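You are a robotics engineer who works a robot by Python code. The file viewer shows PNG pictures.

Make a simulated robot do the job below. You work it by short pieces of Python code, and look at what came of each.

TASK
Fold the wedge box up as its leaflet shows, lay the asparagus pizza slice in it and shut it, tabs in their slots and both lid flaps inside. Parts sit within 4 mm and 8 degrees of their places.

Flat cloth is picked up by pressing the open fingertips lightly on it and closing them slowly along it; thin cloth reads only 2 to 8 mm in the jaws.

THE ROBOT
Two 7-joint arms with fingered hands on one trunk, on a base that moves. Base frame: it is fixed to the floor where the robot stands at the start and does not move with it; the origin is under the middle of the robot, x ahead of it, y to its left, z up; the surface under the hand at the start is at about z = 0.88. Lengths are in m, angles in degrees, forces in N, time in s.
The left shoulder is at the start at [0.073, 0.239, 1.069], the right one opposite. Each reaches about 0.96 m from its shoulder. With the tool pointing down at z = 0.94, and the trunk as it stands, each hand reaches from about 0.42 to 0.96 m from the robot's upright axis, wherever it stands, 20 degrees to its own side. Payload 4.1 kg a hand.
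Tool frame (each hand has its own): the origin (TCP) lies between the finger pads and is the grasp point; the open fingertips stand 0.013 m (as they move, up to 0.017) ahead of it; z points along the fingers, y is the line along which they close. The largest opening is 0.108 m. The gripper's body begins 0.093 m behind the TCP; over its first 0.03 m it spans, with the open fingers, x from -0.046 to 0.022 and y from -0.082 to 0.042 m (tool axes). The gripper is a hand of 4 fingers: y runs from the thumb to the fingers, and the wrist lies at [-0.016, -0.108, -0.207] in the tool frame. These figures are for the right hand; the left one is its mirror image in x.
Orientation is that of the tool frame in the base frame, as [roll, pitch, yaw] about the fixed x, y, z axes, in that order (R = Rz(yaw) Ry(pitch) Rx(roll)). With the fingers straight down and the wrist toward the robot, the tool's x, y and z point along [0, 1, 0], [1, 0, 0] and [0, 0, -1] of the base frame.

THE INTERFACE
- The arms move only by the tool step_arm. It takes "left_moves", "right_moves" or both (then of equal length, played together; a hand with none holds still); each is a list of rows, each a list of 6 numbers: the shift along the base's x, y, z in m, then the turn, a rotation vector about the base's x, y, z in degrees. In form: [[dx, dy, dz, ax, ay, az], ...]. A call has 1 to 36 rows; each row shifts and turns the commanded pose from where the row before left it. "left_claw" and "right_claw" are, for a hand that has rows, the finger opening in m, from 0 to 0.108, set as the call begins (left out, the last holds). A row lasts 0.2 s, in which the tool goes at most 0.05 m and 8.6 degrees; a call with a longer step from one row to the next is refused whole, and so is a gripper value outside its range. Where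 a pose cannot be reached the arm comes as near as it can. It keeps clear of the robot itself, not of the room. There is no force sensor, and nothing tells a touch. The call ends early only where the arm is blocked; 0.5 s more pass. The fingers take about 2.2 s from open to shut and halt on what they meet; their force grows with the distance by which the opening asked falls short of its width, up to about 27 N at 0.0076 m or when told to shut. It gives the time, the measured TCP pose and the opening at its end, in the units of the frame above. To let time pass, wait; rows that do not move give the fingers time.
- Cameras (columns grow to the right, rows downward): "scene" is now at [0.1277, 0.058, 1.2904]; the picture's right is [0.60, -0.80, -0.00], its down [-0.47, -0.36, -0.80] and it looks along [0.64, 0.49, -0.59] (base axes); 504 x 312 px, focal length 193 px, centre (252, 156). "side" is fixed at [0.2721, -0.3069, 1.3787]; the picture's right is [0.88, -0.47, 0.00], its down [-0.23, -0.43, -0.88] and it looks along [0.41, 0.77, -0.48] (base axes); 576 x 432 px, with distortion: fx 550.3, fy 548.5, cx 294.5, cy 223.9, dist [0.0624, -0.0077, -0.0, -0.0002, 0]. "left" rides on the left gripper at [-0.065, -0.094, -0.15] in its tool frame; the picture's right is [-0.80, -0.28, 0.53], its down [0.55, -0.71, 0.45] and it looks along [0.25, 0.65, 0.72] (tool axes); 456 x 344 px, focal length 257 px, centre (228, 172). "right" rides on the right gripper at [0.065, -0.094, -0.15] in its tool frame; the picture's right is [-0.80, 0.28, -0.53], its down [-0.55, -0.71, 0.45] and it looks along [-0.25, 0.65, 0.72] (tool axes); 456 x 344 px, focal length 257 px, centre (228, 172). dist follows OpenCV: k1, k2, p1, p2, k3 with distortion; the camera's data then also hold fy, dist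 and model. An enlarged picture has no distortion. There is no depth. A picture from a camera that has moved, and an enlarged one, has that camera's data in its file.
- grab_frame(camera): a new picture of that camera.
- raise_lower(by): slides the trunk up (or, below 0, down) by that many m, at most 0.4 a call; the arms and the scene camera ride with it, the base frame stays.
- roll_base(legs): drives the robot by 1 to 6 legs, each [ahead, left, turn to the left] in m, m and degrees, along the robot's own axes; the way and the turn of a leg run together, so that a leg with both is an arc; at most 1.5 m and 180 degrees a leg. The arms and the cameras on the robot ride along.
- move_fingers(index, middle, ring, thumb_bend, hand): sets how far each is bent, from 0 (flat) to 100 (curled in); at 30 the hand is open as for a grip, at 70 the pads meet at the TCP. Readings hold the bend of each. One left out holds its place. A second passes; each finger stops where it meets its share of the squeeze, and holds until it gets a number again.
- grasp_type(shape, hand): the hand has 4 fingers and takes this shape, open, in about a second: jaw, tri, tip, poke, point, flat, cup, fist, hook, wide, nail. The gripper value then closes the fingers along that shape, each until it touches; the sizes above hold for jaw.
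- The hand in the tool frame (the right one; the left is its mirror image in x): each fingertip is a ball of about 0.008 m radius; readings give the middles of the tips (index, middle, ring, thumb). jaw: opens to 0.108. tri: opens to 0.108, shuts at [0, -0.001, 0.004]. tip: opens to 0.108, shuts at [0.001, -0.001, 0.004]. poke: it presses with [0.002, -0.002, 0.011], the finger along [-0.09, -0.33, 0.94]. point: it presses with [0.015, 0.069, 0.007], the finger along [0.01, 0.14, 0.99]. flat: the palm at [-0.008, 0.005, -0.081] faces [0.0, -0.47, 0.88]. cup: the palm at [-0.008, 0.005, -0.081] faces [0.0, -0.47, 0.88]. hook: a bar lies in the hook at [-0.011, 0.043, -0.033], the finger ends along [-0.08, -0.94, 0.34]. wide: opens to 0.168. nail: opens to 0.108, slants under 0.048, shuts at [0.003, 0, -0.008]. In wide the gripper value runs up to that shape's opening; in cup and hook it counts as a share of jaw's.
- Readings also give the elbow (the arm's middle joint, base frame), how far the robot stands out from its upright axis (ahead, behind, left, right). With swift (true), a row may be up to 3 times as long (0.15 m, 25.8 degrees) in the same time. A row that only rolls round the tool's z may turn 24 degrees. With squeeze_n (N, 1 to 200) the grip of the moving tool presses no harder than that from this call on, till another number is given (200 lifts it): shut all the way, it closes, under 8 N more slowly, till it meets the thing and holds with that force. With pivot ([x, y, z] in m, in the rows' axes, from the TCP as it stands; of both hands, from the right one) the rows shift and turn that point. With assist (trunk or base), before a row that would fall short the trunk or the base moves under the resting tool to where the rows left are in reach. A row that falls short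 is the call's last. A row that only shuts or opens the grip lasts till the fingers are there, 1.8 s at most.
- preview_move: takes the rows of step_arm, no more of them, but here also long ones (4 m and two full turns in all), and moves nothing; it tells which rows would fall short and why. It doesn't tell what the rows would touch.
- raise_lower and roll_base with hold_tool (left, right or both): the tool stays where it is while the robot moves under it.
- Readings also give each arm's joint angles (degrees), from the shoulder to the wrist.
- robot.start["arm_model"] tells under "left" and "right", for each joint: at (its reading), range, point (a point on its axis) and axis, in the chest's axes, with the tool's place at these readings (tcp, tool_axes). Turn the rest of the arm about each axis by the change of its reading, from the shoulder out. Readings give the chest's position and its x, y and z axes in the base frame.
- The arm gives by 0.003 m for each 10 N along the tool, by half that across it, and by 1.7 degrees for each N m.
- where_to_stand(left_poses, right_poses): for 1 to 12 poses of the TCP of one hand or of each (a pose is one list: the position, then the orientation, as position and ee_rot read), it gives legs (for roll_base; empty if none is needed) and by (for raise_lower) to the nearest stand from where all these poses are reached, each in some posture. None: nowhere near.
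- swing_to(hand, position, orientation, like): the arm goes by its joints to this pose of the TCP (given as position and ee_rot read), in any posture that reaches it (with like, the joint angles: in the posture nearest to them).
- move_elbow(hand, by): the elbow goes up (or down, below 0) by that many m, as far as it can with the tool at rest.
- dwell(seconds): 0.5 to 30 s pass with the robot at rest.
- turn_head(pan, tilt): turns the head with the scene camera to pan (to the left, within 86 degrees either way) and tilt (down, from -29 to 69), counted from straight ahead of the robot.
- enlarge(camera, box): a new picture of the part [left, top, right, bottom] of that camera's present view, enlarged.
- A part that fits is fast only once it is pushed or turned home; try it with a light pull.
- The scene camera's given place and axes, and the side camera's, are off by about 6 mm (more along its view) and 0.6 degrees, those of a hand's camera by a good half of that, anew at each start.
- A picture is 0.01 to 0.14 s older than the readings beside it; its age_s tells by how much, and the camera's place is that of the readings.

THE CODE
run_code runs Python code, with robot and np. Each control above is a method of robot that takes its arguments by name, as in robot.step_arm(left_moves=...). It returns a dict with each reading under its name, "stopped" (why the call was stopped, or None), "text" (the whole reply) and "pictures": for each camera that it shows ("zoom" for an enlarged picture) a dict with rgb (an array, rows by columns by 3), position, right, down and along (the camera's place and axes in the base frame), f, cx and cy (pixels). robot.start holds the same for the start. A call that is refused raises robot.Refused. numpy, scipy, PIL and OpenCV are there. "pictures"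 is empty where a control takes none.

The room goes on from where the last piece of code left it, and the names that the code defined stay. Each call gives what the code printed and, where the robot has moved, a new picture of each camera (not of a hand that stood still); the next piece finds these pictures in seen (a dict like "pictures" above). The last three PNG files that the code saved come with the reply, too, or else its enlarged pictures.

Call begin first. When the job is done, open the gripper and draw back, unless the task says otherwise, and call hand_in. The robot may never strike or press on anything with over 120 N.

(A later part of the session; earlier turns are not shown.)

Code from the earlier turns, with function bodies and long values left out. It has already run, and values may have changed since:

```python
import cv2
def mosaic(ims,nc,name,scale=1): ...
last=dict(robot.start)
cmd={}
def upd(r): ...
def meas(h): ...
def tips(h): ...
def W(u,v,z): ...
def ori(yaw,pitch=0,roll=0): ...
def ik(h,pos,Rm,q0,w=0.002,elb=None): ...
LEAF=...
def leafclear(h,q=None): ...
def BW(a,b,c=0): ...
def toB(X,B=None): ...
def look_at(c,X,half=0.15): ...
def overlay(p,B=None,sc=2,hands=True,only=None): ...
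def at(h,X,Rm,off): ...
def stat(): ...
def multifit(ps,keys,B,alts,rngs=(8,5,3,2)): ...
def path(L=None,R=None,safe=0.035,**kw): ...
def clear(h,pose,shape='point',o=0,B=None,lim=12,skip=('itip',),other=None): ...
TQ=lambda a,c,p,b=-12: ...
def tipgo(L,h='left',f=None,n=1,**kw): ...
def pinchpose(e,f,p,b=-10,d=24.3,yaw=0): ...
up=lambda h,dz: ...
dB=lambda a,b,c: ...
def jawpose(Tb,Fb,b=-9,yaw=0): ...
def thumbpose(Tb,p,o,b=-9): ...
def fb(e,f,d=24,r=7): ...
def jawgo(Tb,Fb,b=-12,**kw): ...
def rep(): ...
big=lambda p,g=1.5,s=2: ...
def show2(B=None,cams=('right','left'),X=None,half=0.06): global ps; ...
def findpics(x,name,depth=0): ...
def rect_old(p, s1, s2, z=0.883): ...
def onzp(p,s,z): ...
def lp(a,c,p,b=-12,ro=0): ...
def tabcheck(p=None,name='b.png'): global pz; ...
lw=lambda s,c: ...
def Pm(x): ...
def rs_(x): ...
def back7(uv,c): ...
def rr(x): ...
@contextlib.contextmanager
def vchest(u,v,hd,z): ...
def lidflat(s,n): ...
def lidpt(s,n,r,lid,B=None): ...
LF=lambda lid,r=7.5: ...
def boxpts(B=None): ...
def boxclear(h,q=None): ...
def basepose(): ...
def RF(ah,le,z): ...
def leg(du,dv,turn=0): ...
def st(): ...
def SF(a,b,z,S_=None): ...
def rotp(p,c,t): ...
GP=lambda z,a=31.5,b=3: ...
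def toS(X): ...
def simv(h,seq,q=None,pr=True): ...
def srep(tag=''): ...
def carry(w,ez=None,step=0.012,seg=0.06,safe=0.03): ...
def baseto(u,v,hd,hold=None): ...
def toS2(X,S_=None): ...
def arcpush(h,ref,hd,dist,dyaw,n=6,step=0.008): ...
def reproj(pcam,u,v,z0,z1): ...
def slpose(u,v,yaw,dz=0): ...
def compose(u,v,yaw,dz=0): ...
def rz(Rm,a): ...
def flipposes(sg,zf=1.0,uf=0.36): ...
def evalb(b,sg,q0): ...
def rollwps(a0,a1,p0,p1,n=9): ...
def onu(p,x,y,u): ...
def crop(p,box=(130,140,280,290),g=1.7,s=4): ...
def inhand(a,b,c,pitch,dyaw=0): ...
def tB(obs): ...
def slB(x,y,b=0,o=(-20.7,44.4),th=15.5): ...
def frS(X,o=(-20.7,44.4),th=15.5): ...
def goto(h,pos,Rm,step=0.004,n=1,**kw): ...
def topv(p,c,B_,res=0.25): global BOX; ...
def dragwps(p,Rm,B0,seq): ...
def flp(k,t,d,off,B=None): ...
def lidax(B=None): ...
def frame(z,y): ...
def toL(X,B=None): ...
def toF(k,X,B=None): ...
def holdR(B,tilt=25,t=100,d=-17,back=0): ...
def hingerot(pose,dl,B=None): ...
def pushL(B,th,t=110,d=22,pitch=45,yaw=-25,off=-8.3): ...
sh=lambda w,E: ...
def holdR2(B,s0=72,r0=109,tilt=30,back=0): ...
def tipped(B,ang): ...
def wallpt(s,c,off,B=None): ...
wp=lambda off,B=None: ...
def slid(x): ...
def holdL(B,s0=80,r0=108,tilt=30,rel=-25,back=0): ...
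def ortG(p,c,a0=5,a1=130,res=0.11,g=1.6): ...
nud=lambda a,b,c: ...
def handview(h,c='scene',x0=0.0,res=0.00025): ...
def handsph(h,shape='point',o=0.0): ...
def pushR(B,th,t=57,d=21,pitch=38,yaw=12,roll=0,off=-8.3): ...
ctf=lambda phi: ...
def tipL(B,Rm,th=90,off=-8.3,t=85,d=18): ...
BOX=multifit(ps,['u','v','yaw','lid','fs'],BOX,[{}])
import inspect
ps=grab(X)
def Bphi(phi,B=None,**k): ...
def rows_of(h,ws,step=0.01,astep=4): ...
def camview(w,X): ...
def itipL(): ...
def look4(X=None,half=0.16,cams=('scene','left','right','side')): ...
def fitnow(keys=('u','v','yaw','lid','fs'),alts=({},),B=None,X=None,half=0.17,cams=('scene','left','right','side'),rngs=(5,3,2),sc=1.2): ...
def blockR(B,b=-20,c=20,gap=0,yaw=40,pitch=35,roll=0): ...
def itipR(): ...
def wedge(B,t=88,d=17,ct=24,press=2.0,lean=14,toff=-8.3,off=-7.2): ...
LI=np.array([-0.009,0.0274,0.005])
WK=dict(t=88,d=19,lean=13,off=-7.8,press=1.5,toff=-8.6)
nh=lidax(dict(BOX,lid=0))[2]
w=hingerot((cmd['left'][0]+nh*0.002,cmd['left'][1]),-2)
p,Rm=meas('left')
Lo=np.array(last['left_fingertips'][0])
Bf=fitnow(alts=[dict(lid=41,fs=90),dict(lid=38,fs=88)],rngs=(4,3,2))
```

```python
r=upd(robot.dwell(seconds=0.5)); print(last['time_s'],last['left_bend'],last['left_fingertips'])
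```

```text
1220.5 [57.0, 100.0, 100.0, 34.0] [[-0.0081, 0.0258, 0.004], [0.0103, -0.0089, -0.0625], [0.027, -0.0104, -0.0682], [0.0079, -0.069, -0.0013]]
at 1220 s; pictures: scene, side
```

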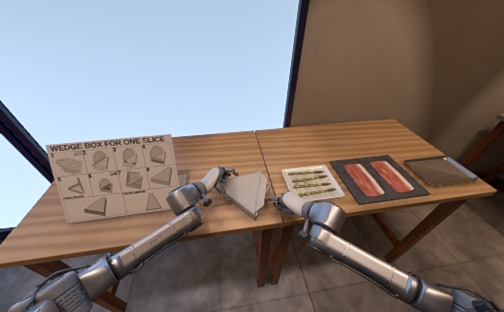

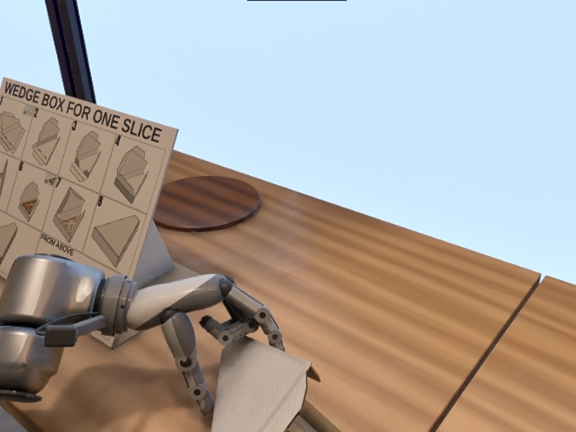

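```python
ROFF=np.array([0.015,0.068,0.0])
PK=dict(pitch=38,yaw=14)
def fe_path(B,ths,t=57,**k): return [pushR(B,th,t=t,d=np.interp(th,[0,60,100],[25,23,20.5]),off=-7.3,**dict(PK,**k)) for th in ths]
LP=('left',cmd['left'],'wj',0)
wa=blockR(BOX,b=5,c=50,gap=40,yaw=22,pitch=26); wb=at('right',flp('fe',57,45,-25,BOX),ori(14,36),ROFF); wc=pushR(BOX,0,t=57,d=25,off=-16,**PK)
for n,w in(('a',wa),('b',wb),('c',wc)): print(n,toB(w[0]+w[1]@ROFF).round(0),clear('right',w,'point',0,BOX,lim=20,skip=(),other=LP))
ths=[0,20,40,60,80,90,100,108]
for th,w in zip(ths,fe_path(BOX,ths)): print(th,toB(w[0]+w[1]@ROFF).round(0),clear('right',w,'point',0,dict(BOX,fe=th),lim=14,skip=(),other=LP))
simv('right',[(None,w,None) for w in[wa,wb,wc]+fe_path(BOX,[40,100])])
for phi in(50,44,40,36,32,28):
    B=Bphi(phi); print(phi,[toB(flp('fe',42,31.5,-1,dict(B,fe=f))).round(1).tolist() for f in(80,96,104)],'ball',toB(flp('fe',57,20.5,-7.3,dict(B,fe=102))).round(1))
```

```text
a [-48.   5.  50.] {}
b [-23.  70. 105.] {}
c [-6. 61. 94.] {'fe': ('itip', 8)}
0 [-9. 55. 89.] {'fe': ('itip', -1)}
20 [-11.  48.  83.] {'fe': ('itip', -1)}
40 [-11.  42.  77.] {'fe': ('itip', -1)}
60 [-8. 37. 72.] {'fe': ('itip', -1)}
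80 [-2. 33. 68.] {'lid': ('itip', 14), 'fe': ('itip', -1)}
90 [ 1. 32. 66.] {'lid': ('itip', 12), 'fe': ('itip', -1)}
100 [ 5. 31. 65.] {'lid': ('index', 10), 'fe': ('itip', -1)}
108 [ 7. 31. 64.] {'lid': ('index', 7), 'fe': ('itip', -1)}
Traceback (most recent call last):
  File "code275", line 10, in <module>
    simv('right',[(None,w,None) for w in[wa,wb,wc]+fe_path(BOX,[40,100])])
    ~~~~^^^^^^^^^^^^^^^^^^^^^^^^^^^^^^^^^^^^^^^^^^^^^^^^^^^^^^^^^^^^^^^^^^
  File "code141", line 9, in simv
    q,e=ik(h,cur[0]+(w[0]-cur[0])*t,Rot.from_rotvec(rv*t).as_matrix()@cur[1],q); o.append((e,leafclear(h,q),boxclear(h,q))); el=U(fk(h,q)[2][3])
                                                                                             ~~~~~~~~~^^^^^
  File "code10", line 28, in leafclear
    return float((np.linalg.norm(sp[:,None,:3]-LP[None],axis=2)-sp[:,3:4]).min())
                                               ~~^^^^^^
TypeError: tuple indices must be integers or slices, not NoneType
at 1220 s; pictures: none, as the robot has not moved
```

```python
import linecache, re, types
LPOSE=LP
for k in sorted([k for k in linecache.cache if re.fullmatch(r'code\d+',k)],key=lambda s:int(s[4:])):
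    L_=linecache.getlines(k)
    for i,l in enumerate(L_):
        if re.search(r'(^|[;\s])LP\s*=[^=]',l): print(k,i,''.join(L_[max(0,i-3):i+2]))
mine={'CR','CA','CRt','CD','B1','B2','B3','PK','BK','Xc','Xp','pk','zs','nh','Lo','LP','wa','wb','wc','ths','OFFL','LI0','LIm','wE','w0','w1','w2','w3','c0','rw','ez','th','alts','t0','Xu','w44','seqA'}
import dis
def gl(code):
    s={i.argval for i in dis.get_instructions(code) if i.opname in('LOAD_GLOBAL','LOAD_NAME')}
    for c in code.co_consts:
        if isinstance(c,types.CodeType): s|=gl(c)
    return s
for k,f in list(globals().items()):
    if isinstance(f,types.FunctionType) and f.__code__.co_filename.startswith('code'):
        u=gl(f.__code__)&mine
        if u: print(k,f.__code__.co_filename,u)
```

```text
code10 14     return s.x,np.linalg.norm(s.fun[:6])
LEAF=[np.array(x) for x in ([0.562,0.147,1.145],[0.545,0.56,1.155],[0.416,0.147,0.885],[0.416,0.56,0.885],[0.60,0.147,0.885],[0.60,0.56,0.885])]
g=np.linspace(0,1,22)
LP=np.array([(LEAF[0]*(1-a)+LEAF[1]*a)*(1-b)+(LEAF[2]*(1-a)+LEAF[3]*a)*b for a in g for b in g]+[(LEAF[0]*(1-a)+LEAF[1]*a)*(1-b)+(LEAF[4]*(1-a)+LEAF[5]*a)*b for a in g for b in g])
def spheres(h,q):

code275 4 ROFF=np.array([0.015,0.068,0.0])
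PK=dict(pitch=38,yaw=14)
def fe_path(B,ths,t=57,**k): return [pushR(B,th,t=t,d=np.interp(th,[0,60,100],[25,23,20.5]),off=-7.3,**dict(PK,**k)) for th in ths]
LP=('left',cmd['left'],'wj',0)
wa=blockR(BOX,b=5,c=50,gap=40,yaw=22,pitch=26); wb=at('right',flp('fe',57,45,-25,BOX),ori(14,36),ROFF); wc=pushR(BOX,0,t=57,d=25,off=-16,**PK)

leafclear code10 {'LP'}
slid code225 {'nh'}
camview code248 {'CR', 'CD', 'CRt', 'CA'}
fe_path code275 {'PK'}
at 1220 s; pictures: none, as the robot has not moved
```

```python
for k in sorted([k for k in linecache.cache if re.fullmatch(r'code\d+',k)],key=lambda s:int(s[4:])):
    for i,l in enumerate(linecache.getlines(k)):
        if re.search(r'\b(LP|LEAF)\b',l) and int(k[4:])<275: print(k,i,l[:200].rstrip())
g_=np.linspace(0,1,22)
LP=np.array([(LEAF[0]*(1-a)+LEAF[1]*a)*(1-b)+(LEAF[2]*(1-a)+LEAF[3]*a)*b for a in g_ for b in g_]+[(LEAF[0]*(1-a)+LEAF[1]*a)*(1-b)+(LEAF[4]*(1-a)+LEAF[5]*a)*b for a in g_ for b in g_])
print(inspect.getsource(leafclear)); print(leafclear('left',np.array([36.1,42.2,-58.3,103.5,12.7,-15.3,74.5])),'was 0.081')
simv('right',[(None,w,None) for w in[wa,wb,wc]+fe_path(BOX,[40,100])])
for phi in(50,44,40,36,32,28):
    B=Bphi(phi); print(phi,[toB(flp('fe',42,31.5,-1,dict(B,fe=f))).round(1).tolist() for f in(80,96,104)],'ball',toB(flp('fe',57,20.5,-7.3,dict(B,fe=102))).round(1))
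```

```text
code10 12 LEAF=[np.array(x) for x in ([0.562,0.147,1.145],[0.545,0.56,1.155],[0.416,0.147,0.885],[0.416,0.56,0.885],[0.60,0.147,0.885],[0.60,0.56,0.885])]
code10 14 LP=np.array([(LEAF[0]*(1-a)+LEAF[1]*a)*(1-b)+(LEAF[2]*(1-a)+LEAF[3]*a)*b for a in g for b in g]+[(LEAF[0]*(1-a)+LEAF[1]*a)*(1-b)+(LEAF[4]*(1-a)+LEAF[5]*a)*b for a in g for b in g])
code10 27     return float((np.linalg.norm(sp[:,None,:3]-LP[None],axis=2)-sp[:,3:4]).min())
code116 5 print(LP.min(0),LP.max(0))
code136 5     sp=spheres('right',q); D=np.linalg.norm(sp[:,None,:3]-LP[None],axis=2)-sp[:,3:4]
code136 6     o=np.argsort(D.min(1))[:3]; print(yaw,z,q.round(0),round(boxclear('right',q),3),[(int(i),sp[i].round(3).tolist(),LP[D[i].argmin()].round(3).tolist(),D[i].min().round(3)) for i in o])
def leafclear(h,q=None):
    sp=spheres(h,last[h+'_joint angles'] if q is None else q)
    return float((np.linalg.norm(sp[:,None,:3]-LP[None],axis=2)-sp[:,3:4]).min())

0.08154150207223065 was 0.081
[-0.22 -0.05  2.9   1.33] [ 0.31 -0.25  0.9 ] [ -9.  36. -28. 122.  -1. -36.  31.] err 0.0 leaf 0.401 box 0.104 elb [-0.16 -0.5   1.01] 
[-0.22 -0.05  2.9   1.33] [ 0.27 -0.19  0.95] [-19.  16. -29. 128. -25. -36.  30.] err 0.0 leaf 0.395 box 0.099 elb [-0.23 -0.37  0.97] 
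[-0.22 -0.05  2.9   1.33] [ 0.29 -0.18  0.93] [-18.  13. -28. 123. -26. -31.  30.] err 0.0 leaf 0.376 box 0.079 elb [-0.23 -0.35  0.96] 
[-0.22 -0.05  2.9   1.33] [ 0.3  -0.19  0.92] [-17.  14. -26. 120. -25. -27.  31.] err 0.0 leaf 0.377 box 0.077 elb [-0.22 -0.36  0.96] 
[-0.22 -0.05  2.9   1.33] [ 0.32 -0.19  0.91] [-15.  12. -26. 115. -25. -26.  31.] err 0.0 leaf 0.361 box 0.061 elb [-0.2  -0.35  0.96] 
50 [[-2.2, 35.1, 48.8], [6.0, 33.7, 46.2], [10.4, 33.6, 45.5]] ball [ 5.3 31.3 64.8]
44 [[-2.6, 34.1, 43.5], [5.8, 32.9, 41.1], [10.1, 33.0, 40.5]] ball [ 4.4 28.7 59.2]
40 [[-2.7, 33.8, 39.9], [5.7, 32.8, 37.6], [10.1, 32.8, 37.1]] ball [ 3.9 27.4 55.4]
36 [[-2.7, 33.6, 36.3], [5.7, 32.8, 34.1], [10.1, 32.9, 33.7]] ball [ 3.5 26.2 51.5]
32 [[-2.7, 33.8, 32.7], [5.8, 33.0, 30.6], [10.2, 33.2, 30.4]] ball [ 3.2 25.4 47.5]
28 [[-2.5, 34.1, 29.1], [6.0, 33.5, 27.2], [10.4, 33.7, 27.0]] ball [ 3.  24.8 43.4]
at 1220 s; pictures: none, as the robot has not moved
```

```python
path(R=[wa,wb,wc],step=0.02,astep=6)
Bf=fitnow(keys=('u','v','yaw','lid','fs','fe'),rngs=(4,3,2))
print('R on fe',toF('fe',itipR(),Bf).round(1),last['time_s'],last['left_bend'],last['right_fingertips'][0])
```

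```text
right at [ 0.3344 -0.0551  0.9347] err mm [0.4 1.1 0.1] deg [-0.3  0.   0.2] open 0.1039 elbow [-0.0713, -0.419, 0.9666]
{'u': 0.3891, 'v': -0.1792, 'yaw': 59.6, 'lid': 39.2, 'fs': 101.6, 'fe': 2.2} score 184.45
idx [87.3 21.2 -7.8] thumb [130.7  -4.3  -7. ] tips [[-0.0089, 0.0278, 0.004], [0.0079, -0.069, -0.0013]]
R on fe [ 57.9  21.9 -15.9] 1223.7 [55.0, 100.0, 100.0, 34.0] [0.0154, 0.068, 0.0]
at 1224 s; pictures: scene, right, side, a.png
```

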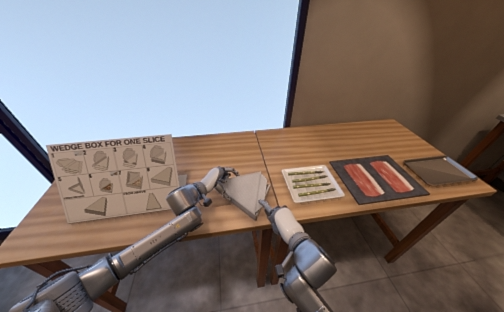

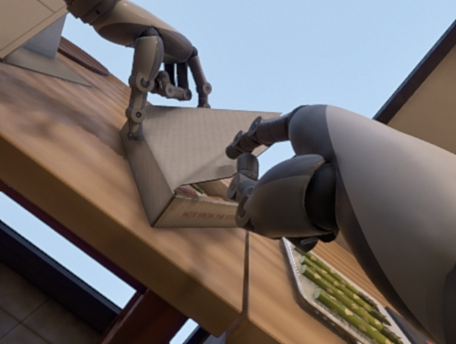

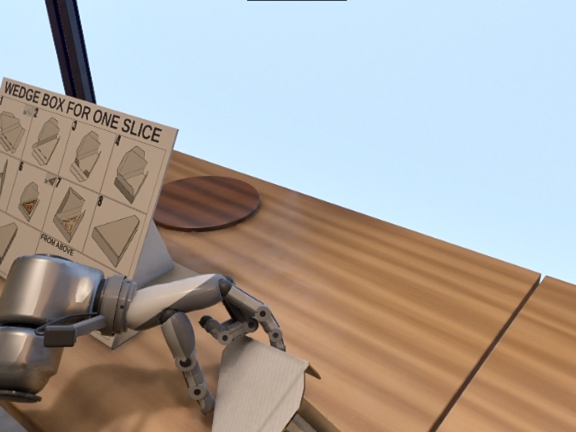

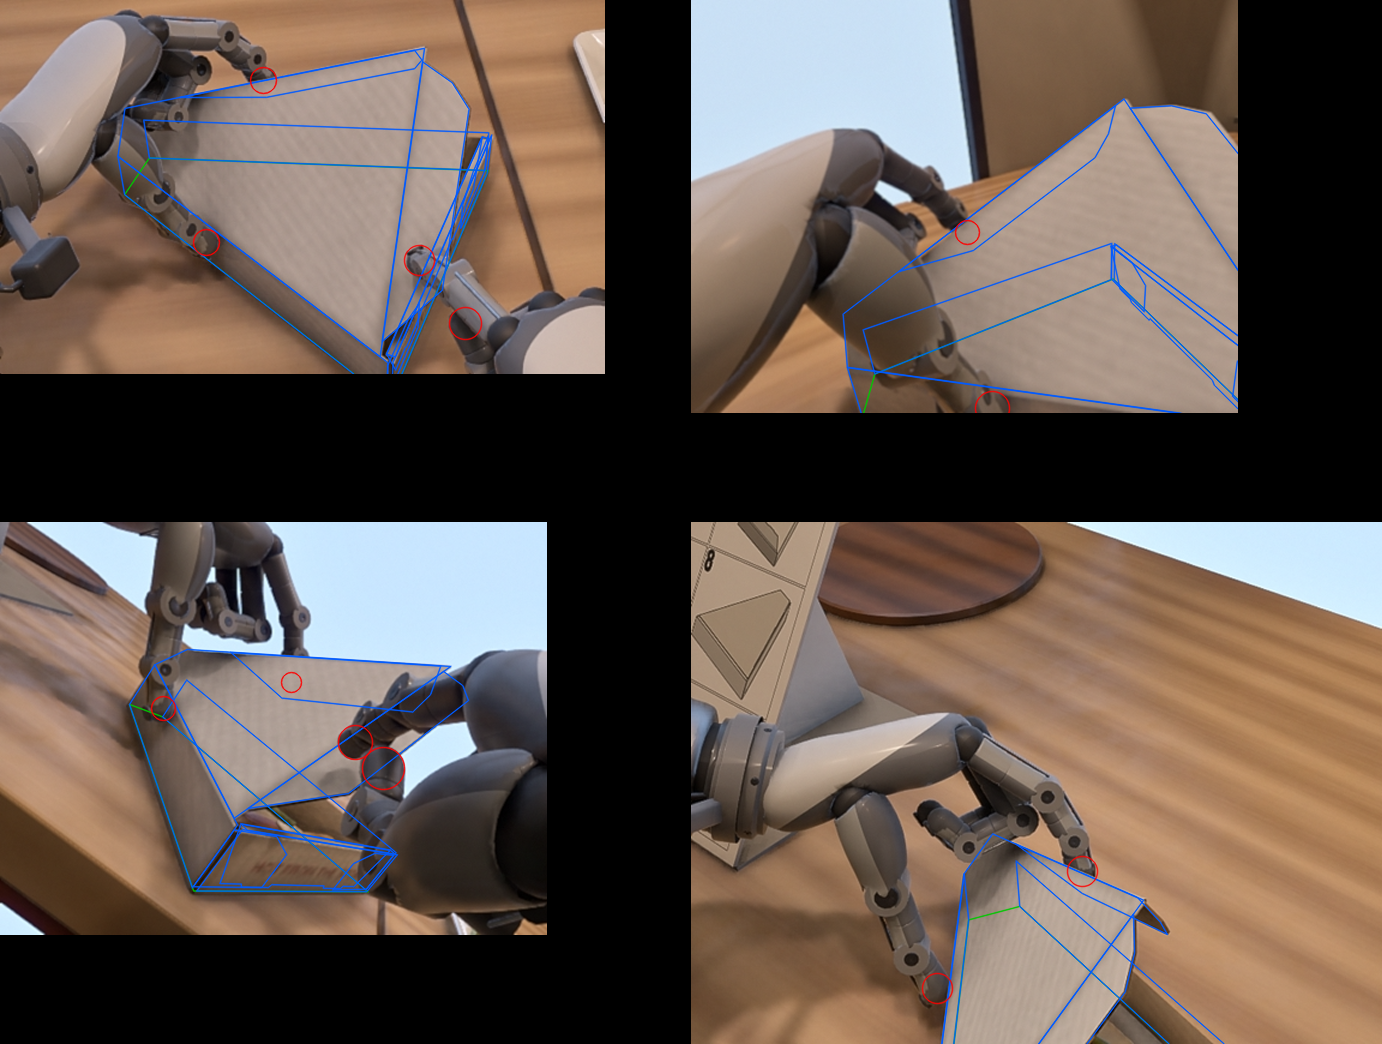

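```python
BOX.update({k:Bf[k] for k in('u','v','yaw','lid','fs')})
def fe_path(B,ths,t=57,**k): return [pushR(B,th,t=t,d=np.interp(th,[0,100],[26,17.5]),off=-7.0,**dict(PK,**k)) for th in ths]
path(R=fe_path(BOX,[0,15,30,45,60,73,85]),step=0.008)
Bf=fitnow(keys=('u','v','yaw','lid','fs','fe'),alts=[dict(fe=80),dict(fe=60,lid=45),dict(fe=70,yaw=63,lid=43)],rngs=(5,3,2))
print('R on fe',toF('fe',itipR(),Bf).round(1),last['time_s'],last['left_bend'],last['right_fingertips'][0])
```

```text
right at [ 0.3597 -0.0533  0.9114] err mm [-0.1 -0.1  2. ] deg [ 0.3 -0.6  0.3] open 0.0 elbow [-0.0596, -0.4066, 0.9627]
{'u': 0.3975, 'v': -0.1797, 'yaw': 63.8, 'lid': 48.5, 'fs': -272.7, 'fe': 30.9} score 142.33
idx [94.4 12.5 -4.5] thumb [132.8  -5.2  -6. ] tips [[-0.0107, 0.0291, 0.0052], [0.0079, -0.069, -0.0013]]
R on fe [55.6 11.4 -4.5] 1225.6 [54.0, 100.0, 100.0, 34.0] [0.0139, 0.069, -0.0003]
at 1226 s; pictures: scene, right, side, a.png
```

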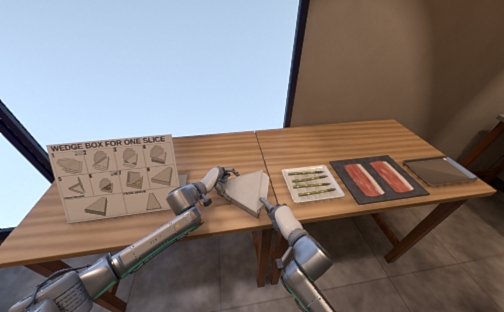

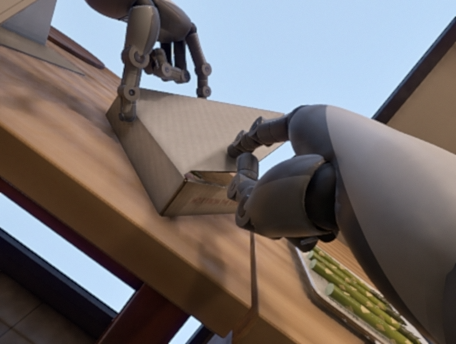

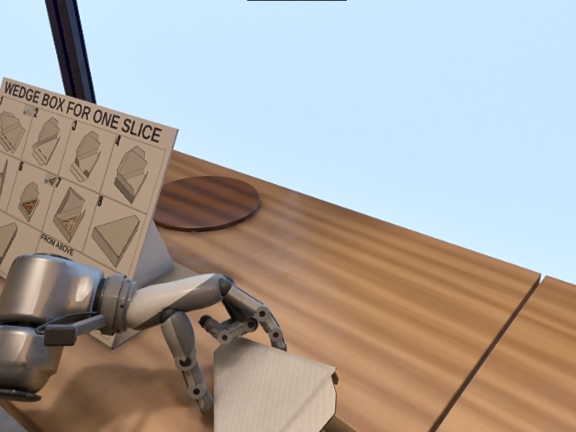

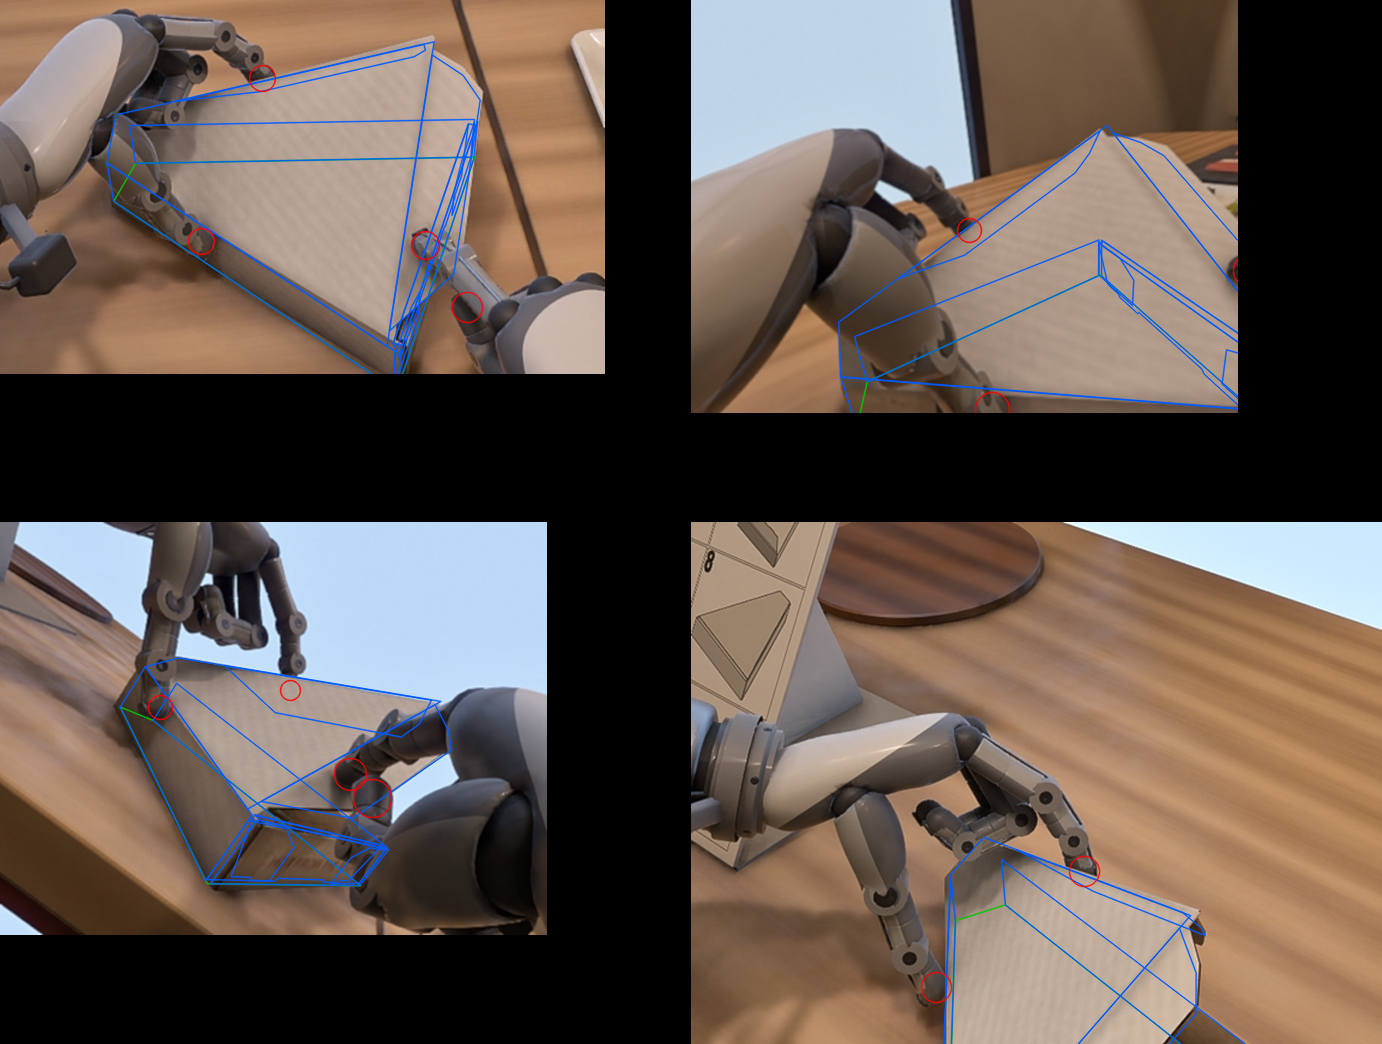

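```python
Bf['fs']=95
alts=[dict(fe=f,lid=l,yaw=y,u=u,v=v,fs=95) for f,l,y,u,v in[(22,49,65,0.401,-0.179),(25,50,66,0.404,-0.179),(20,50,64.5,0.402,-0.178)]]
B1=multifit(ps,['u','v','yaw','lid','fe'],Bf,alts,rngs=(5,3,2))
B2=multifit(ps,['u','v','yaw','lid','fe','wl','rx','ry','z'],B1,[{},dict(wl=94,lid=B1['lid']-4)],rngs=(4,3,2))
z1=look_at('right',BW(5,70,30),0.05); z2=look_at('scene',BW(5,50,40),0.07)
mosaic([overlay(ps[2],B2,sc=1.5),overlay(ps[0],B2,sc=1.5),big(z1['rgb'],1.5) if False else cv2.resize(z1['rgb'],None,fx=1.5,fy=1.5),cv2.resize(z2['rgb'],None,fx=1.5,fy=1.5)],2,'a.png')
for B in(B1,B2): print(toF('fe',itipR(),B).round(1),toF('fs',itipL(),B).round(1))
```

```text
{'u': 0.4014, 'v': -0.1815, 'yaw': 66.1, 'lid': 48.9, 'fe': 13.5} score 173.55
{'u': 0.3999, 'v': -0.1798, 'yaw': 66.4, 'lid': 44.0, 'fe': 12.1, 'wl': 95.4, 'rx': -1.4, 'ry': 0.2, 'z': 0.8831} score 194.77
[52.4 10.1 -4. ] [95.8 11.8 -6.1]
[52.9  9.9 -4.6] [95.9 11.9 -6.4]
at 1226 s; pictures: a.png
```

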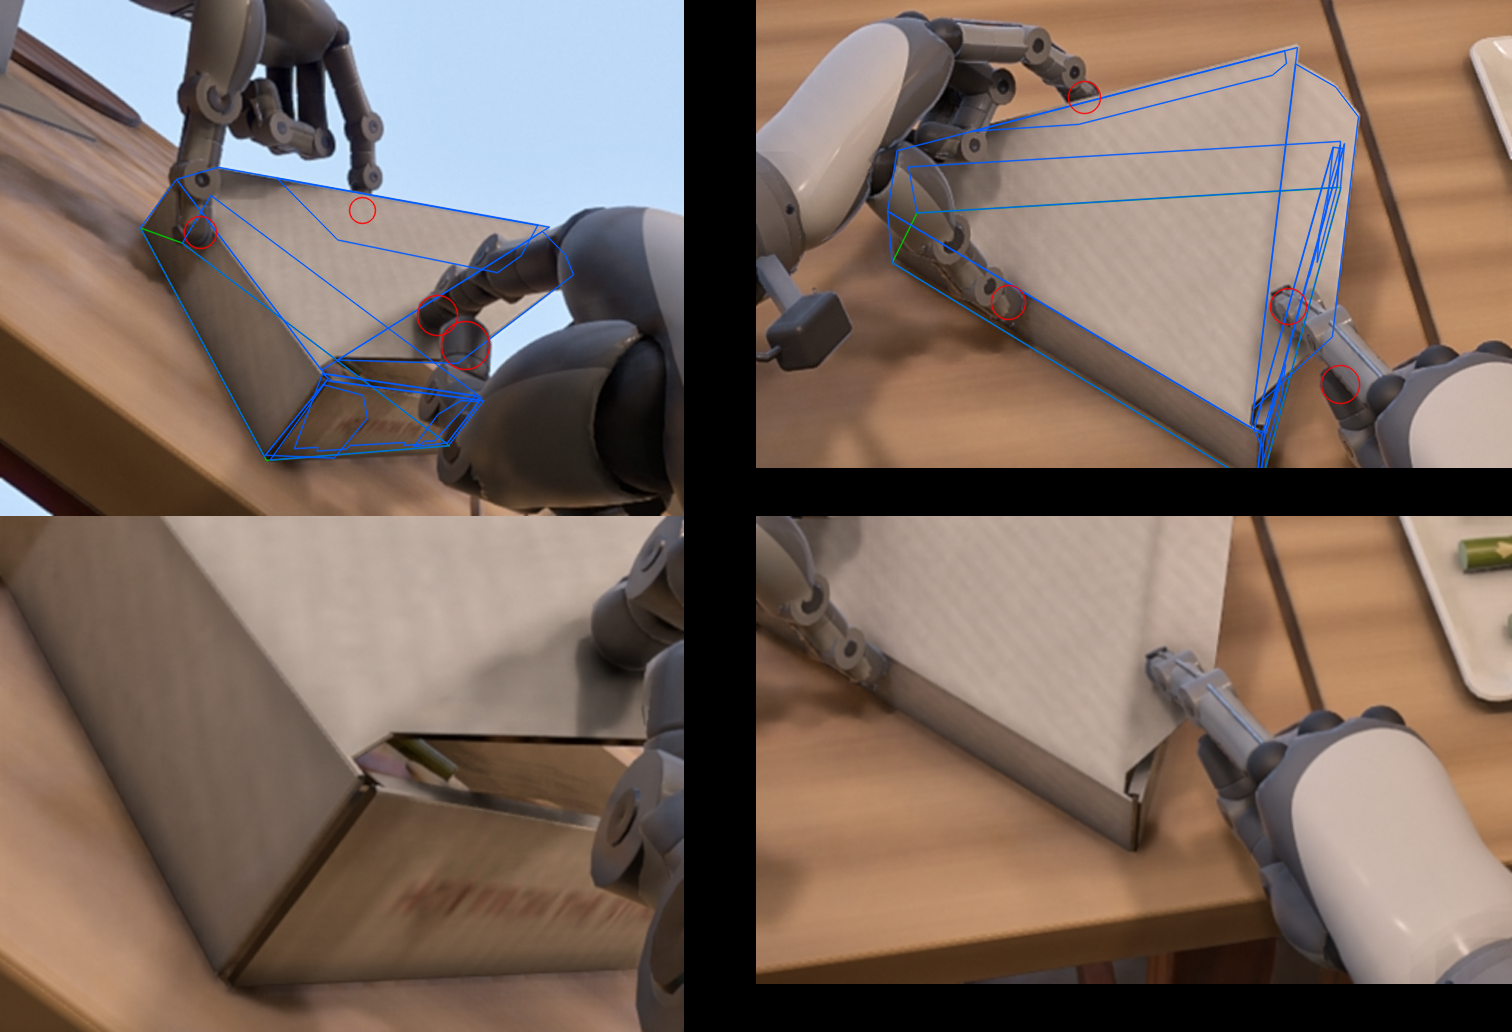

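```python
BOX.update({k:B1[k] for k in('u','v','yaw','lid')}); BOX['fs']=95; BOX['fe']=0
s_,r_,n_=lidax(BOX)
c0=cmd['right']
path(R=[(c0[0]-n_*0.012-s_*0.008,c0[1]),(c0[0]-n_*0.025-s_*0.05,c0[1])],step=0.01)
print(robot.start['arm_model']['right'])
print(last['left_bend'],last['left_fingertips'])
```

```text
right at [ 0.3265 -0.0936  0.9278] err mm [-0.3  0.7 -0.4] deg [-0.4 -0.   0.2] open 0.1037 elbow [-0.0843, -0.4535, 0.9771]
{'at': [112.93, 42.37, -62.54, 83.38, -98.68, 97.34, -115.49], 'range': [[-66.0, 170.0], [-23.0, 147.0], [-147.0, 147.0], [2.0, 144.0], [-164.0, 164.0], [-115.0, 115.0], [-172.0, 172.0]], 'point': [[0.0666, -0.1677, 0.0002], [0.0865, -0.2324, 0.029], [0.1821, -0.2673, 0.0824], [0.4103, -0.319, 0.2167], [0.4634, -0.2374, 0.2685], [0.4755, -0.0085, 0.3143], [0.5088, -0.0084, 0.2705]], 'axis': [[-0.0009, -0.9559, 0.2937], [0.3924, -0.2705, -0.8791], [0.832, -0.3032, 0.4646], [-0.529, -0.1813, 0.829], [0.262, 0.8943, 0.3627], [-0.718, 0.4317, -0.5459], [0.6061, 0.0023, -0.7954]], 'slides': [False, False, False, False, False, False, False], 'tcp': [0.5848, 0.0082, 0.108], 'tool_axes': [[-0.0002, 1.0, 0.0027], [1.0, 0.0001, 0.0054], [0.0054, 0.0027, -1.0]]}
[54.0, 100.0, 100.0, 34.0] [[-0.0108, 0.0282, 0.005], [0.0103, -0.0089, -0.0625], [0.027, -0.0104, -0.0682], [0.0079, -0.069, -0.0013]]
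at 1227 s; pictures: scene, right, side
```

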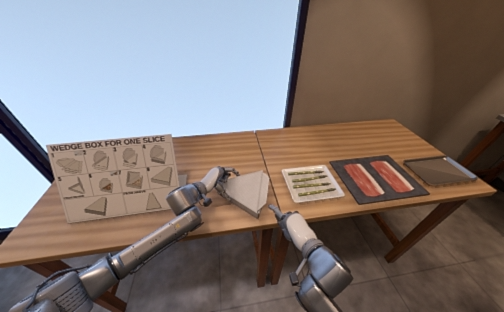

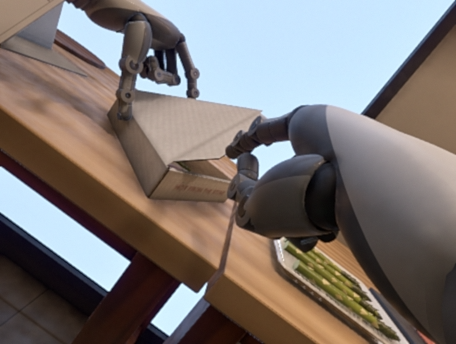

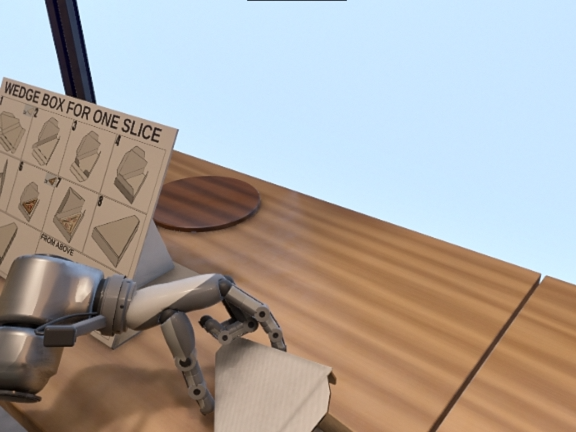

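```python
def feax(B):
    o=flp('fe',100,10,0,B); return [(flp('fe',100+a,10+b,c,B)-o)*1000 for a,b,c in((1,0,0),(0,1,0),(0,0,1))]
def pinchFe(B,th,lag=0,t=132,d=19,psi=0,tilt=0):
    """tool y = inner normal of the flap (turned on by lag), z down the crease; psi leans the hand out toward the free edge, tilt leans it to the outer side"""
    Bq=dict(B,fe=th); P=flp('fe',t,d,0,Bq); et,ed,ei=feax(dict(B,fe=th+lag))
    z=-et*np.cos(np.radians(psi))-ed*np.sin(np.radians(psi)); y=ei
    z,y=z*np.cos(np.radians(tilt))+y*np.sin(np.radians(tilt)),y*np.cos(np.radians(tilt))-z*np.sin(np.radians(tilt))
    Rm=np.c_[np.cross(y,z),y,z]; return (P-Rm@[0.001,0,0.004],Rm)
for phi in(64,75,88):
  for psi,tilt in((0,0),(25,0),(25,15),(0,15)):
    B=Bphi(phi,fs=77); print('phi',phi,psi,tilt)
    seq=[]
    for th,lag in((0,0),(30,14),(55,14),(70,14),(80,14)):
        w=pinchFe(B,th,lag,psi=psi,tilt=tilt); seq.append((None,w,None)); print('   ',th,clear('right',w,'tip',0.002,dict(B,fe=th),lim=4,skip=()))
    simv('right',[seq[0],seq[2],seq[4]])
```

```text
phi 64 0 0
    0 {'fe': ('itip', 0)}
    30 {'fs': ('index', 3), 'fe': ('itip', -1)}
    55 {'fs': ('index', -6), 'fe': ('itip', -1)}
    70 {'fs': ('index', -7), 'fe': ('itip', -1)}
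    80 {'fs': ('index', -6), 'fe': ('itip', -1)}
[-0.22 -0.05  2.9   1.33] [ 0.39 -0.16  1.04] [  48.  -21.   18.   77.  -49. -113.   26.] err 4.38 leaf 0.204 box 0.049 elb [ 0.13 -0.1   1.1 ] 
[-0.22 -0.05  2.9   1.33] [ 0.4  -0.16  1.03] [  75.  -21.   73.   72.  -41. -113.  -45.] err 3.74 leaf 0.218 box 0.053 elb [ 0.19 -0.08  1.21] 
[-0.22 -0.05  2.9   1.33] [ 0.41 -0.16  1.03] [  89.  -19.  103.   68.  -55. -108.  -74.] err 1.69 leaf 0.274 box 0.082 elb [ 0.21 -0.07  1.28] 
phi 64 25 0
    0 {'fe': ('itip', 0)}
    30 {'fe': ('itip', -1)}
    55 {'fe': ('itip', -1)}
    70 {'fs': ('index', -2), 'fe': ('itip', -1)}
    80 {'fs': ('index', -8), 'fe': ('itip', -1)}
[-0.22 -0.05  2.9   1.33] [ 0.39 -0.16  1.04] [  37.  -21.   11.  101.  -33. -113.   40.] err 2.93 leaf 0.281 box 0.078 elb [ 0.08 -0.12  1.05] 
[-0.22 -0.05  2.9   1.33] [ 0.4  -0.17  1.03] [  91.  -13.  114.   70.  -57. -107.  -47.] err 4.26 leaf 0.295 box 0.061 elb [ 0.22 -0.1   1.29] 
[-0.22 -0.05  2.9   1.33] [ 0.41 -0.16  1.03] [  87.   -3.  119.   46.  -60. -113.  -56.] err 0.0 leaf 0.292 box 0.106 elb [ 0.25 -0.17  1.29] 
phi 64 25 15
    0 {'fe': ('itip', -1)}
    30 {'fe': ('itip', -1)}
    55 {'fe': ('itip', -1)}
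    70 {'fe': ('itip', -1)}
    80 {'fs': ('index', 1), 'fe': ('itip', -1)}
[-0.22 -0.05  2.9   1.33] [ 0.38 -0.16  1.04] [  33.  -20.   -0.  104.  -40. -113.   44.] err 0.0 leaf 0.27 box 0.081 elb [ 0.06 -0.12  1.04] 
[-0.22 -0.05  2.9   1.33] [ 0.4  -0.17  1.03] [  33.    3.   12.  102.   44. -113.   20.] err 2.83 leaf 0.292 box 0.082 elb [ 0.11 -0.28  1.02] 
[-0.22 -0.05  2.9   1.33] [ 0.41 -0.16  1.03] [  38.    9.   14.   84.   65. -113.    3.] err 0.0 leaf 0.315 box 0.117 elb [ 0.14 -0.31  1.05] 
phi 64 0 15
    0 {'fe': ('itip', -1)}
    30 {'fe': ('itip', -1)}
    55 {'fs': ('index', 1), 'fe': ('itip', -1)}
    70 {'fs': ('index', -3), 'fe': ('itip', -1)}
    80 {'fs': ('index', -6), 'fe': ('itip', -1)}
[-0.22 -0.05  2.9   1.33] [ 0.39 -0.16  1.04] [  39.  -21.    2.   88.  -51. -113.   28.] err 1.21 leaf 0.208 box 0.061 elb [ 0.09 -0.11  1.06] 
[-0.22 -0.05  2.9   1.33] [ 0.4  -0.17  1.03] [  44.  -21.   29.  101.   -6. -113.  -25.] err 2.28 leaf 0.231 box 0.072 elb [ 0.11 -0.12  1.07] 
[-0.22 -0.05  2.9   1.33] [ 0.41 -0.16  1.03] [  85.  -20.  100.   80.  -40. -113.  -77.] err 4.42 leaf 0.288 box 0.065 elb [ 0.2  -0.07  1.26] 
phi 75 0 0
    0 {'fe': ('itip', 0)}
    30 {'fs': ('index', 3), 'fe': ('itip', -1)}
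    55 {'fs': ('index', -6), 'fe': ('itip', -1)}
    70 {'fs': ('index', -7), 'fe': ('itip', -1)}
    80 {'fs': ('index', -6), 'fe': ('itip', -1)}
[-0.22 -0.05  2.9   1.33] [ 0.37 -0.14  1.05] [  37.  -21.   -1.   89.  -51. -113.   31.] err 4.17 leaf 0.205 box 0.058 elb [ 0.08 -0.11  1.05] 
[-0.22 -0.05  2.9   1.33] [ 0.39 -0.15  1.04] [  42.  -21.   17.   97.  -17. -113.  -24.] err 3.99 leaf 0.22 box 0.059 elb [ 0.1  -0.11  1.07] 
[-0.22 -0.05  2.9   1.33] [ 0.39 -0.15  1.04] [107. -21. 131.  78. -76. -88. -84.] err 5.48 leaf 0.248 box 0.056 elb [ 0.18 -0.03  1.36] 
phi 75 25 0
    0 {'fe': ('itip', 0)}
    30 {'fe': ('itip', -1)}
    55 {'fe': ('itip', -1)}
    70 {'fs': ('index', -2), 'fe': ('itip', -1)}
    80 {'fs': ('index', -8), 'fe': ('itip', -1)}
[-0.22 -0.05  2.9   1.33] [ 0.37 -0.15  1.05] [  31.  -21.   -2.  107.  -38. -113.   43.] err 1.6 leaf 0.278 box 0.077 elb [ 0.05 -0.12  1.03] 
[-0.22 -0.05  2.9   1.33] [ 0.39 -0.15  1.04] [ 98. -21. 118.  82. -62. -99. -54.] err 5.33 leaf 0.292 box 0.075 elb [ 0.19 -0.05  1.32] 
[-0.22 -0.05  2.9   1.33] [ 0.39 -0.15  1.04] [  93.  -13.  118.   63.  -64. -109.  -65.] err 0.0 leaf 0.275 box 0.08 elb [ 0.23 -0.1   1.31] 
phi 75 25 15
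    0 {'fe': ('itip', -1)}
    30 {'fe': ('itip', -1)}
    55 {'fe': ('itip', -1)}
    70 {'fe': ('itip', -1)}
    80 {'fs': ('index', 1), 'fe': ('itip', -1)}
[-0.22 -0.05  2.9   1.33] [ 0.37 -0.15  1.05] [  26.  -21.  -11.  107.  -49. -108.   47.] err 0.0 leaf 0.267 box 0.068 elb [ 0.03 -0.12  1.02] 
[-0.22 -0.05  2.9   1.33] [ 0.39 -0.15  1.04] [  30.    1.    6.  112.   35. -113.   19.] err 1.43 leaf 0.289 box 0.085 elb [ 0.09 -0.26  1.01] 
[-0.22 -0.05  2.9   1.33] [ 0.39 -0.15  1.04] [  36.    8.    8.   96.   59. -113.    5.] err 0.0 leaf 0.298 box 0.089 elb [ 0.13 -0.3   1.04] 
phi 75 0 15
    0 {'fe': ('itip', -1)}
    30 {'fe': ('itip', -1)}
    55 {'fs': ('index', 1), 'fe': ('itip', -1)}
    70 {'fs': ('index', -3), 'fe': ('itip', -1)}
    80 {'fs': ('index', -6), 'fe': ('itip', -1)}
[-0.22 -0.05  2.9   1.33] [ 0.37 -0.14  1.05] [  33.  -21.  -10.   92.  -57. -113.   33.] err 0.5 leaf 0.206 box 0.049 elb [ 0.06 -0.11  1.04] 
[-0.22 -0.05  2.9   1.33] [ 0.38 -0.15  1.04] [  37.  -21.   15.  110.   -8. -113.  -23.] err 0.97 leaf 0.23 box 0.06 elb [ 0.08 -0.12  1.05] 
[-0.22 -0.05  2.9   1.33] [ 0.39 -0.15  1.04] [  34.    6.    1.  107.   44. -113.   -9.] err 3.16 leaf 0.277 box 0.057 elb [ 0.12 -0.29  1.03] 
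phi 88 0 0
    0 {'fe': ('itip', 0)}
    30 {'fs': ('index', 3), 'fe': ('itip', -1)}
    55 {'fs': ('index', -6), 'fe': ('itip', -1)}
    70 {'fs': ('index', -7), 'fe': ('itip', -1)}
    80 {'fs': ('index', -6), 'fe': ('itip', -1)}
[-0.22 -0.05  2.9   1.33] [ 0.35 -0.12  1.05] [  30.  -21.  -15.   94.  -59. -113.   37.] err 3.06 leaf 0.209 box 0.041 elb [ 0.04 -0.11  1.03] 
[-0.22 -0.05  2.9   1.33] [ 0.36 -0.13  1.05] [  34.  -21.    0.  106.  -22. -113.  -20.] err 2.38 leaf 0.223 box 0.032 elb [ 0.07 -0.11  1.04] 
[-0.22 -0.05  2.9   1.33] [ 0.37 -0.13  1.05] [  36.  -21.    7.  103.  -11. -113.  -39.] err 4.91 leaf 0.23 box 0.018 elb [ 0.08 -0.11  1.05] 
phi 88 25 0
    0 {'fe': ('itip', 0)}
    30 {'fe': ('itip', -1)}
    55 {'fe': ('itip', -1)}
    70 {'fs': ('index', -2), 'fe': ('itip', -1)}
    80 {'fs': ('index', -8), 'fe': ('itip', -1)}
[-0.22 -0.05  2.9   1.33] [ 0.35 -0.13  1.05] [  25.  -21.  -15.  109.  -48. -112.   48.] err 0.0 leaf 0.276 box 0.06 elb [ 0.02 -0.12  1.02] 
[-0.22 -0.05  2.9   1.33] [ 0.37 -0.13  1.05] [  35.  -21.   13.  108.   -5. -113.   -9.] err 4.96 leaf 0.275 box 0.047 elb [ 0.07 -0.12  1.04] 
[-0.22 -0.05  2.9   1.33] [ 0.37 -0.13  1.05] [  44.  -21.   23.   94.   -1. -113.  -28.] err 8.69 leaf 0.233 box 0.039 elb [ 0.11 -0.11  1.08] 
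phi 88 25 15
    0 {'fe': ('itip', -1)}
    30 {'fe': ('itip', -1)}
    55 {'fe': ('itip', -1)}
    70 {'fe': ('itip', -1)}
    80 {'fs': ('index', 1), 'fe': ('itip', -1)}
[-0.22 -0.05  2.9   1.33] [ 0.34 -0.12  1.05] [  17.  -21.  -24.  108.  -60. -100.   52.] err 0.0 leaf 0.269 box 0.054 elb [-0.02 -0.12  1.  ] 
[-0.22 -0.05  2.9   1.33] [ 0.36 -0.13  1.05] [  28.   -4.   -1.  120.   19. -113.   13.] err 0.0 leaf 0.29 box 0.064 elb [ 0.07 -0.23  1.  ] 
[-0.22 -0.05  2.9   1.33] [ 0.37 -0.13  1.05] [  33.    7.    1.  109.   50. -113.    7.] err 0.0 leaf 0.28 box 0.06 elb [ 0.11 -0.29  1.03] 
phi 88 0 15
    0 {'fe': ('itip', -1)}
    30 {'fe': ('itip', -1)}
    55 {'fs': ('index', 1), 'fe': ('itip', -1)}
    70 {'fs': ('index', -3), 'fe': ('itip', -1)}
    80 {'fs': ('index', -6), 'fe': ('itip', -1)}
[-0.22 -0.05  2.9   1.33] [ 0.35 -0.12  1.05] [  27.  -21.  -21.   92.  -67. -111.   39.] err 0.0 leaf 0.206 box 0.034 elb [ 0.03 -0.11  1.02] 
[-0.22 -0.05  2.9   1.33] [ 0.36 -0.13  1.05] [  28.  -14.   -7.  118.   -9. -112.  -13.] err 0.0 leaf 0.231 box 0.047 elb [ 0.05 -0.16  1.01] 
[-0.22 -0.05  2.9   1.33] [ 0.37 -0.13  1.05] [  33.  -21.   10.  113.    1. -113.  -39.] err 2.59 leaf 0.26 box 0.035 elb [ 0.06 -0.12  1.04]
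at 1227 s; pictures: none, as the robot has not moved
```

```python
print(basepose(), last['chest position'])
def best_ik(h,w,seeds):
    o=[]
    for q0 in seeds:
        q,e=ik(h,w[0],w[1],np.array(q0,float)); o.append((round(e,2),abs(q[5]),q))
    o.sort(key=lambda x:(x[0]>0.05,x[0] if x[0]>0.05 else 0,x[1])); return o[0][2],o[0][0]
B=Bphi(64,fs=77)
seqR=[pinchFe(B,0,0,psi=30,tilt=0),pinchFe(B,30,14,psi=25,tilt=8),pinchFe(B,55,14,psi=22,tilt=15),pinchFe(B,80,14,psi=20,tilt=20)]
LI=np.array([-0.009,0.0274,0.005]); LT=np.array([0.0085,-0.072,-0.002])
seqL=[wedge(Bphi(p,fs=95),ct=c,**WK)[0] for p,c in((60,28),(45,27),(20,23))]
for u,v,hd,z in[(-0.3,-0.05,3,1.33),(-0.36,-0.05,3,1.33),(-0.22,-0.05,3,1.45),(-0.3,-0.05,3,1.42),(-0.3,0.0,3,1.42),(-0.3,-0.1,3,1.42),(-0.34,-0.05,3,1.40)]:
    with vchest(u,v,hd,z):
        print(u,v,hd,z)
        q=np.array([30,10,0,90,0,-100,30.]); o=[]
        for w in seqR:
            q,e=ik('right',w[0],w[1],q); o.append(f'{q.round(0).astype(int).tolist()} e{e:.1f}')
        print('  R',o)
        q=np.array(last['left_joint angles'],float); o=[]
        for w in seqL:
            q,e=ik('left',w[0],w[1],q); o.append(f'{q.round(0).astype(int).tolist()} e{e:.1f} l{leafclear("left",q):.2f}')
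        print('  L',o)
```

```text
(np.float64(-0.2160464306491471), np.float64(-0.04868254105696701), 2.8999999999999986) [-0.1787, -0.1267, 1.3296]
-0.3 -0.05 3 1.33
  R ['[44, 22, -26, 97, 33, -113, 93] e0.0', '[41, 26, -18, 93, 52, -95, 53] e0.0', '[41, 26, -13, 85, 65, -88, 26] e0.0', '[47, 23, -6, 66, 80, -91, -4] e0.0']
  L ['[34, 16, -45, 68, 8, 6, 54] e0.0 l0.08', '[42, 20, -55, 70, 13, -7, 59] e0.0 l0.08', '[53, 21, -66, 69, 30, -28, 58] e0.0 l0.10']
-0.36 -0.05 3 1.33
  R ['[51, -2, 5, 74, -5, -109, 61] e0.0', '[52, 4, 12, 70, 22, -102, 26] e0.0', '[54, 8, 16, 61, 37, -98, 4] e0.0', '[68, 19, 3, 22, 69, -89, -27] e0.0']
  L ['[45, 13, -51, 49, 17, 16, 54] e0.0 l0.08', '[52, 17, -63, 51, 20, 4, 62] e0.0 l0.08', '[66, 16, -83, 50, 50, -13, 57] e0.0 l0.10']
-0.22 -0.05 3 1.45
  R ['[25, -11, -1, 98, -14, -107, 57] e0.0', '[26, -3, 6, 97, 18, -103, 25] e0.0', '[27, 1, 11, 90, 37, -100, 5] e0.0', '[33, 5, 16, 74, 54, -102, -17] e0.0']
  L ['[23, 11, -45, 63, 8, 17, 43] e0.0 l0.08', '[27, 14, -50, 67, 8, 0, 47] e0.0 l0.08', '[34, 13, -56, 68, 15, -25, 50] e0.0 l0.10']
-0.3 -0.05 3 1.42
  R ['[37, -6, 2, 83, -9, -105, 60] e0.0', '[38, 1, 9, 81, 21, -99, 25] e0.0', '[40, 4, 13, 73, 38, -96, 3] e0.0', '[49, 10, 17, 49, 54, -96, -23] e0.0']
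  L ['[36, 10, -49, 48, 16, 22, 46] e0.0 l0.08', '[40, 13, -56, 52, 16, 6, 52] e0.0 l0.08', '[50, 13, -68, 52, 31, -16, 54] e0.0 l0.10']
-0.3 0.0 3 1.42
  R ['[36, -3, 5, 85, -7, -106, 56] e0.0', '[38, 4, 12, 81, 23, -101, 21] e0.0', '[40, 8, 16, 71, 40, -98, -1] e0.0', '[50, 14, 19, 45, 55, -98, -27] e0.0']
  L ['[37, 4, -48, 44, 17, 20, 42] e0.0 l0.08', '[41, 6, -53, 48, 17, 5, 47] e0.0 l0.08', '[50, 5, -62, 46, 30, -18, 48] e0.0 l0.10']
-0.3 -0.1 3 1.42
  R ['[39, -10, 0, 80, -11, -104, 64] e0.0', '[39, -3, 6, 80, 18, -97, 28] e0.0', '[41, 1, 10, 73, 36, -93, 6] e0.0', '[49, 6, 15, 51, 54, -93, -20] e0.0']
  L ['[35, 15, -51, 50, 16, 24, 50] e0.0 l0.08', '[40, 19, -59, 54, 16, 9, 56] e0.0 l0.08', '[51, 20, -74, 56, 31, -12, 60] e0.0 l0.10']
-0.34 -0.05 3 1.4
  R ['[44, -4, 3, 75, -6, -103, 61] e0.0', '[45, 3, 10, 71, 22, -96, 25] e0.0', '[48, 7, 14, 62, 38, -93, 1] e0.0', '[63, 19, -8, 21, 80, -83, -31] e0.1']
  L ['[44, 8, -55, 37, 22, 26, 49] e0.0 l0.08', '[48, 11, -63, 41, 21, 12, 56] e0.0 l0.08', '[61, 11, -86, 41, 46, -6, 59] e0.0 l0.10']
at 1227 s; pictures: none, as the robot has not moved
```

```python
c0=cmd['right']; path(R=[(c0[0]+[0,0,0.05]-s_*0.02,c0[1]),(W(0.33,-0.27,1.06),ori(25,25))],step=0.02,astep=6)
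path(L=[hingerot(cmd['left'],-6),hingerot(cmd['left'],-12)],step=0.006,astep=3)
r=upd(robot.move_fingers(hand='left',index=36,middle=100,ring=100,thumb_bend=10)); r=upd(robot.dwell(seconds=0.5)); print(last['left_bend'],last['left_fingertips'])
nh=lidax(dict(BOX,lid=0))[2]
path(L=[(cmd['left'][0]-nh*0.008+[0,0,0.004],cmd['left'][1]),(cmd['left'][0]-nh*0.03+[0,0,0.05],cmd['left'][1])],step=0.01)
Bf=fitnow(keys=('u','v','yaw','lid','fs','fe'),alts=[dict(lid=28,fs=77,fe=0),dict(lid=31,fs=77,fe=0,yaw=64,u=0.405)],rngs=(6,4,3,2)); stat()
```

```text
right at [ 0.4085 -0.1202  1.0592] err mm [-0.3  0.8 -0.8] deg [-0.   0.3  0.2] open 0.1037 elbow [0.1523, -0.555, 1.0834]
left at [0.4437 0.1184 0.9623] err mm [-2.6  1.  -1.8] deg [-0.   0.3 -0. ] open 0.0839 elbow [-0.0877, 0.3017, 1.0183]
[37.0, 100.0, 100.0, 4.0] [[-0.0076, 0.0516, 0.0045], [0.0103, -0.0089, -0.0625], [0.027, -0.0104, -0.0682], [0.0096, -0.0785, -0.0049]]
left at [0.4154 0.1291 1.013 ] err mm [-2.7  1.2 -0.8] deg [-0.   0.1 -0.1] open 0.1178 elbow [-0.1124, 0.3302, 1.0279]
{'u': 0.3981, 'v': -0.1845, 'yaw': 64.3, 'lid': 31.7, 'fs': 438.8, 'fe': 2.9} score 209.69
idx [114.5 -22.3 -54.7] thumb [133.3  39.6 -46.7] tips [[-0.0089, 0.054, 0.0029], [0.0096, -0.0785, -0.0049]]
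leaf L/R 0.098 0.458 arms 0.283
at 1235 s; pictures: scene, right, left, side, a.png
```

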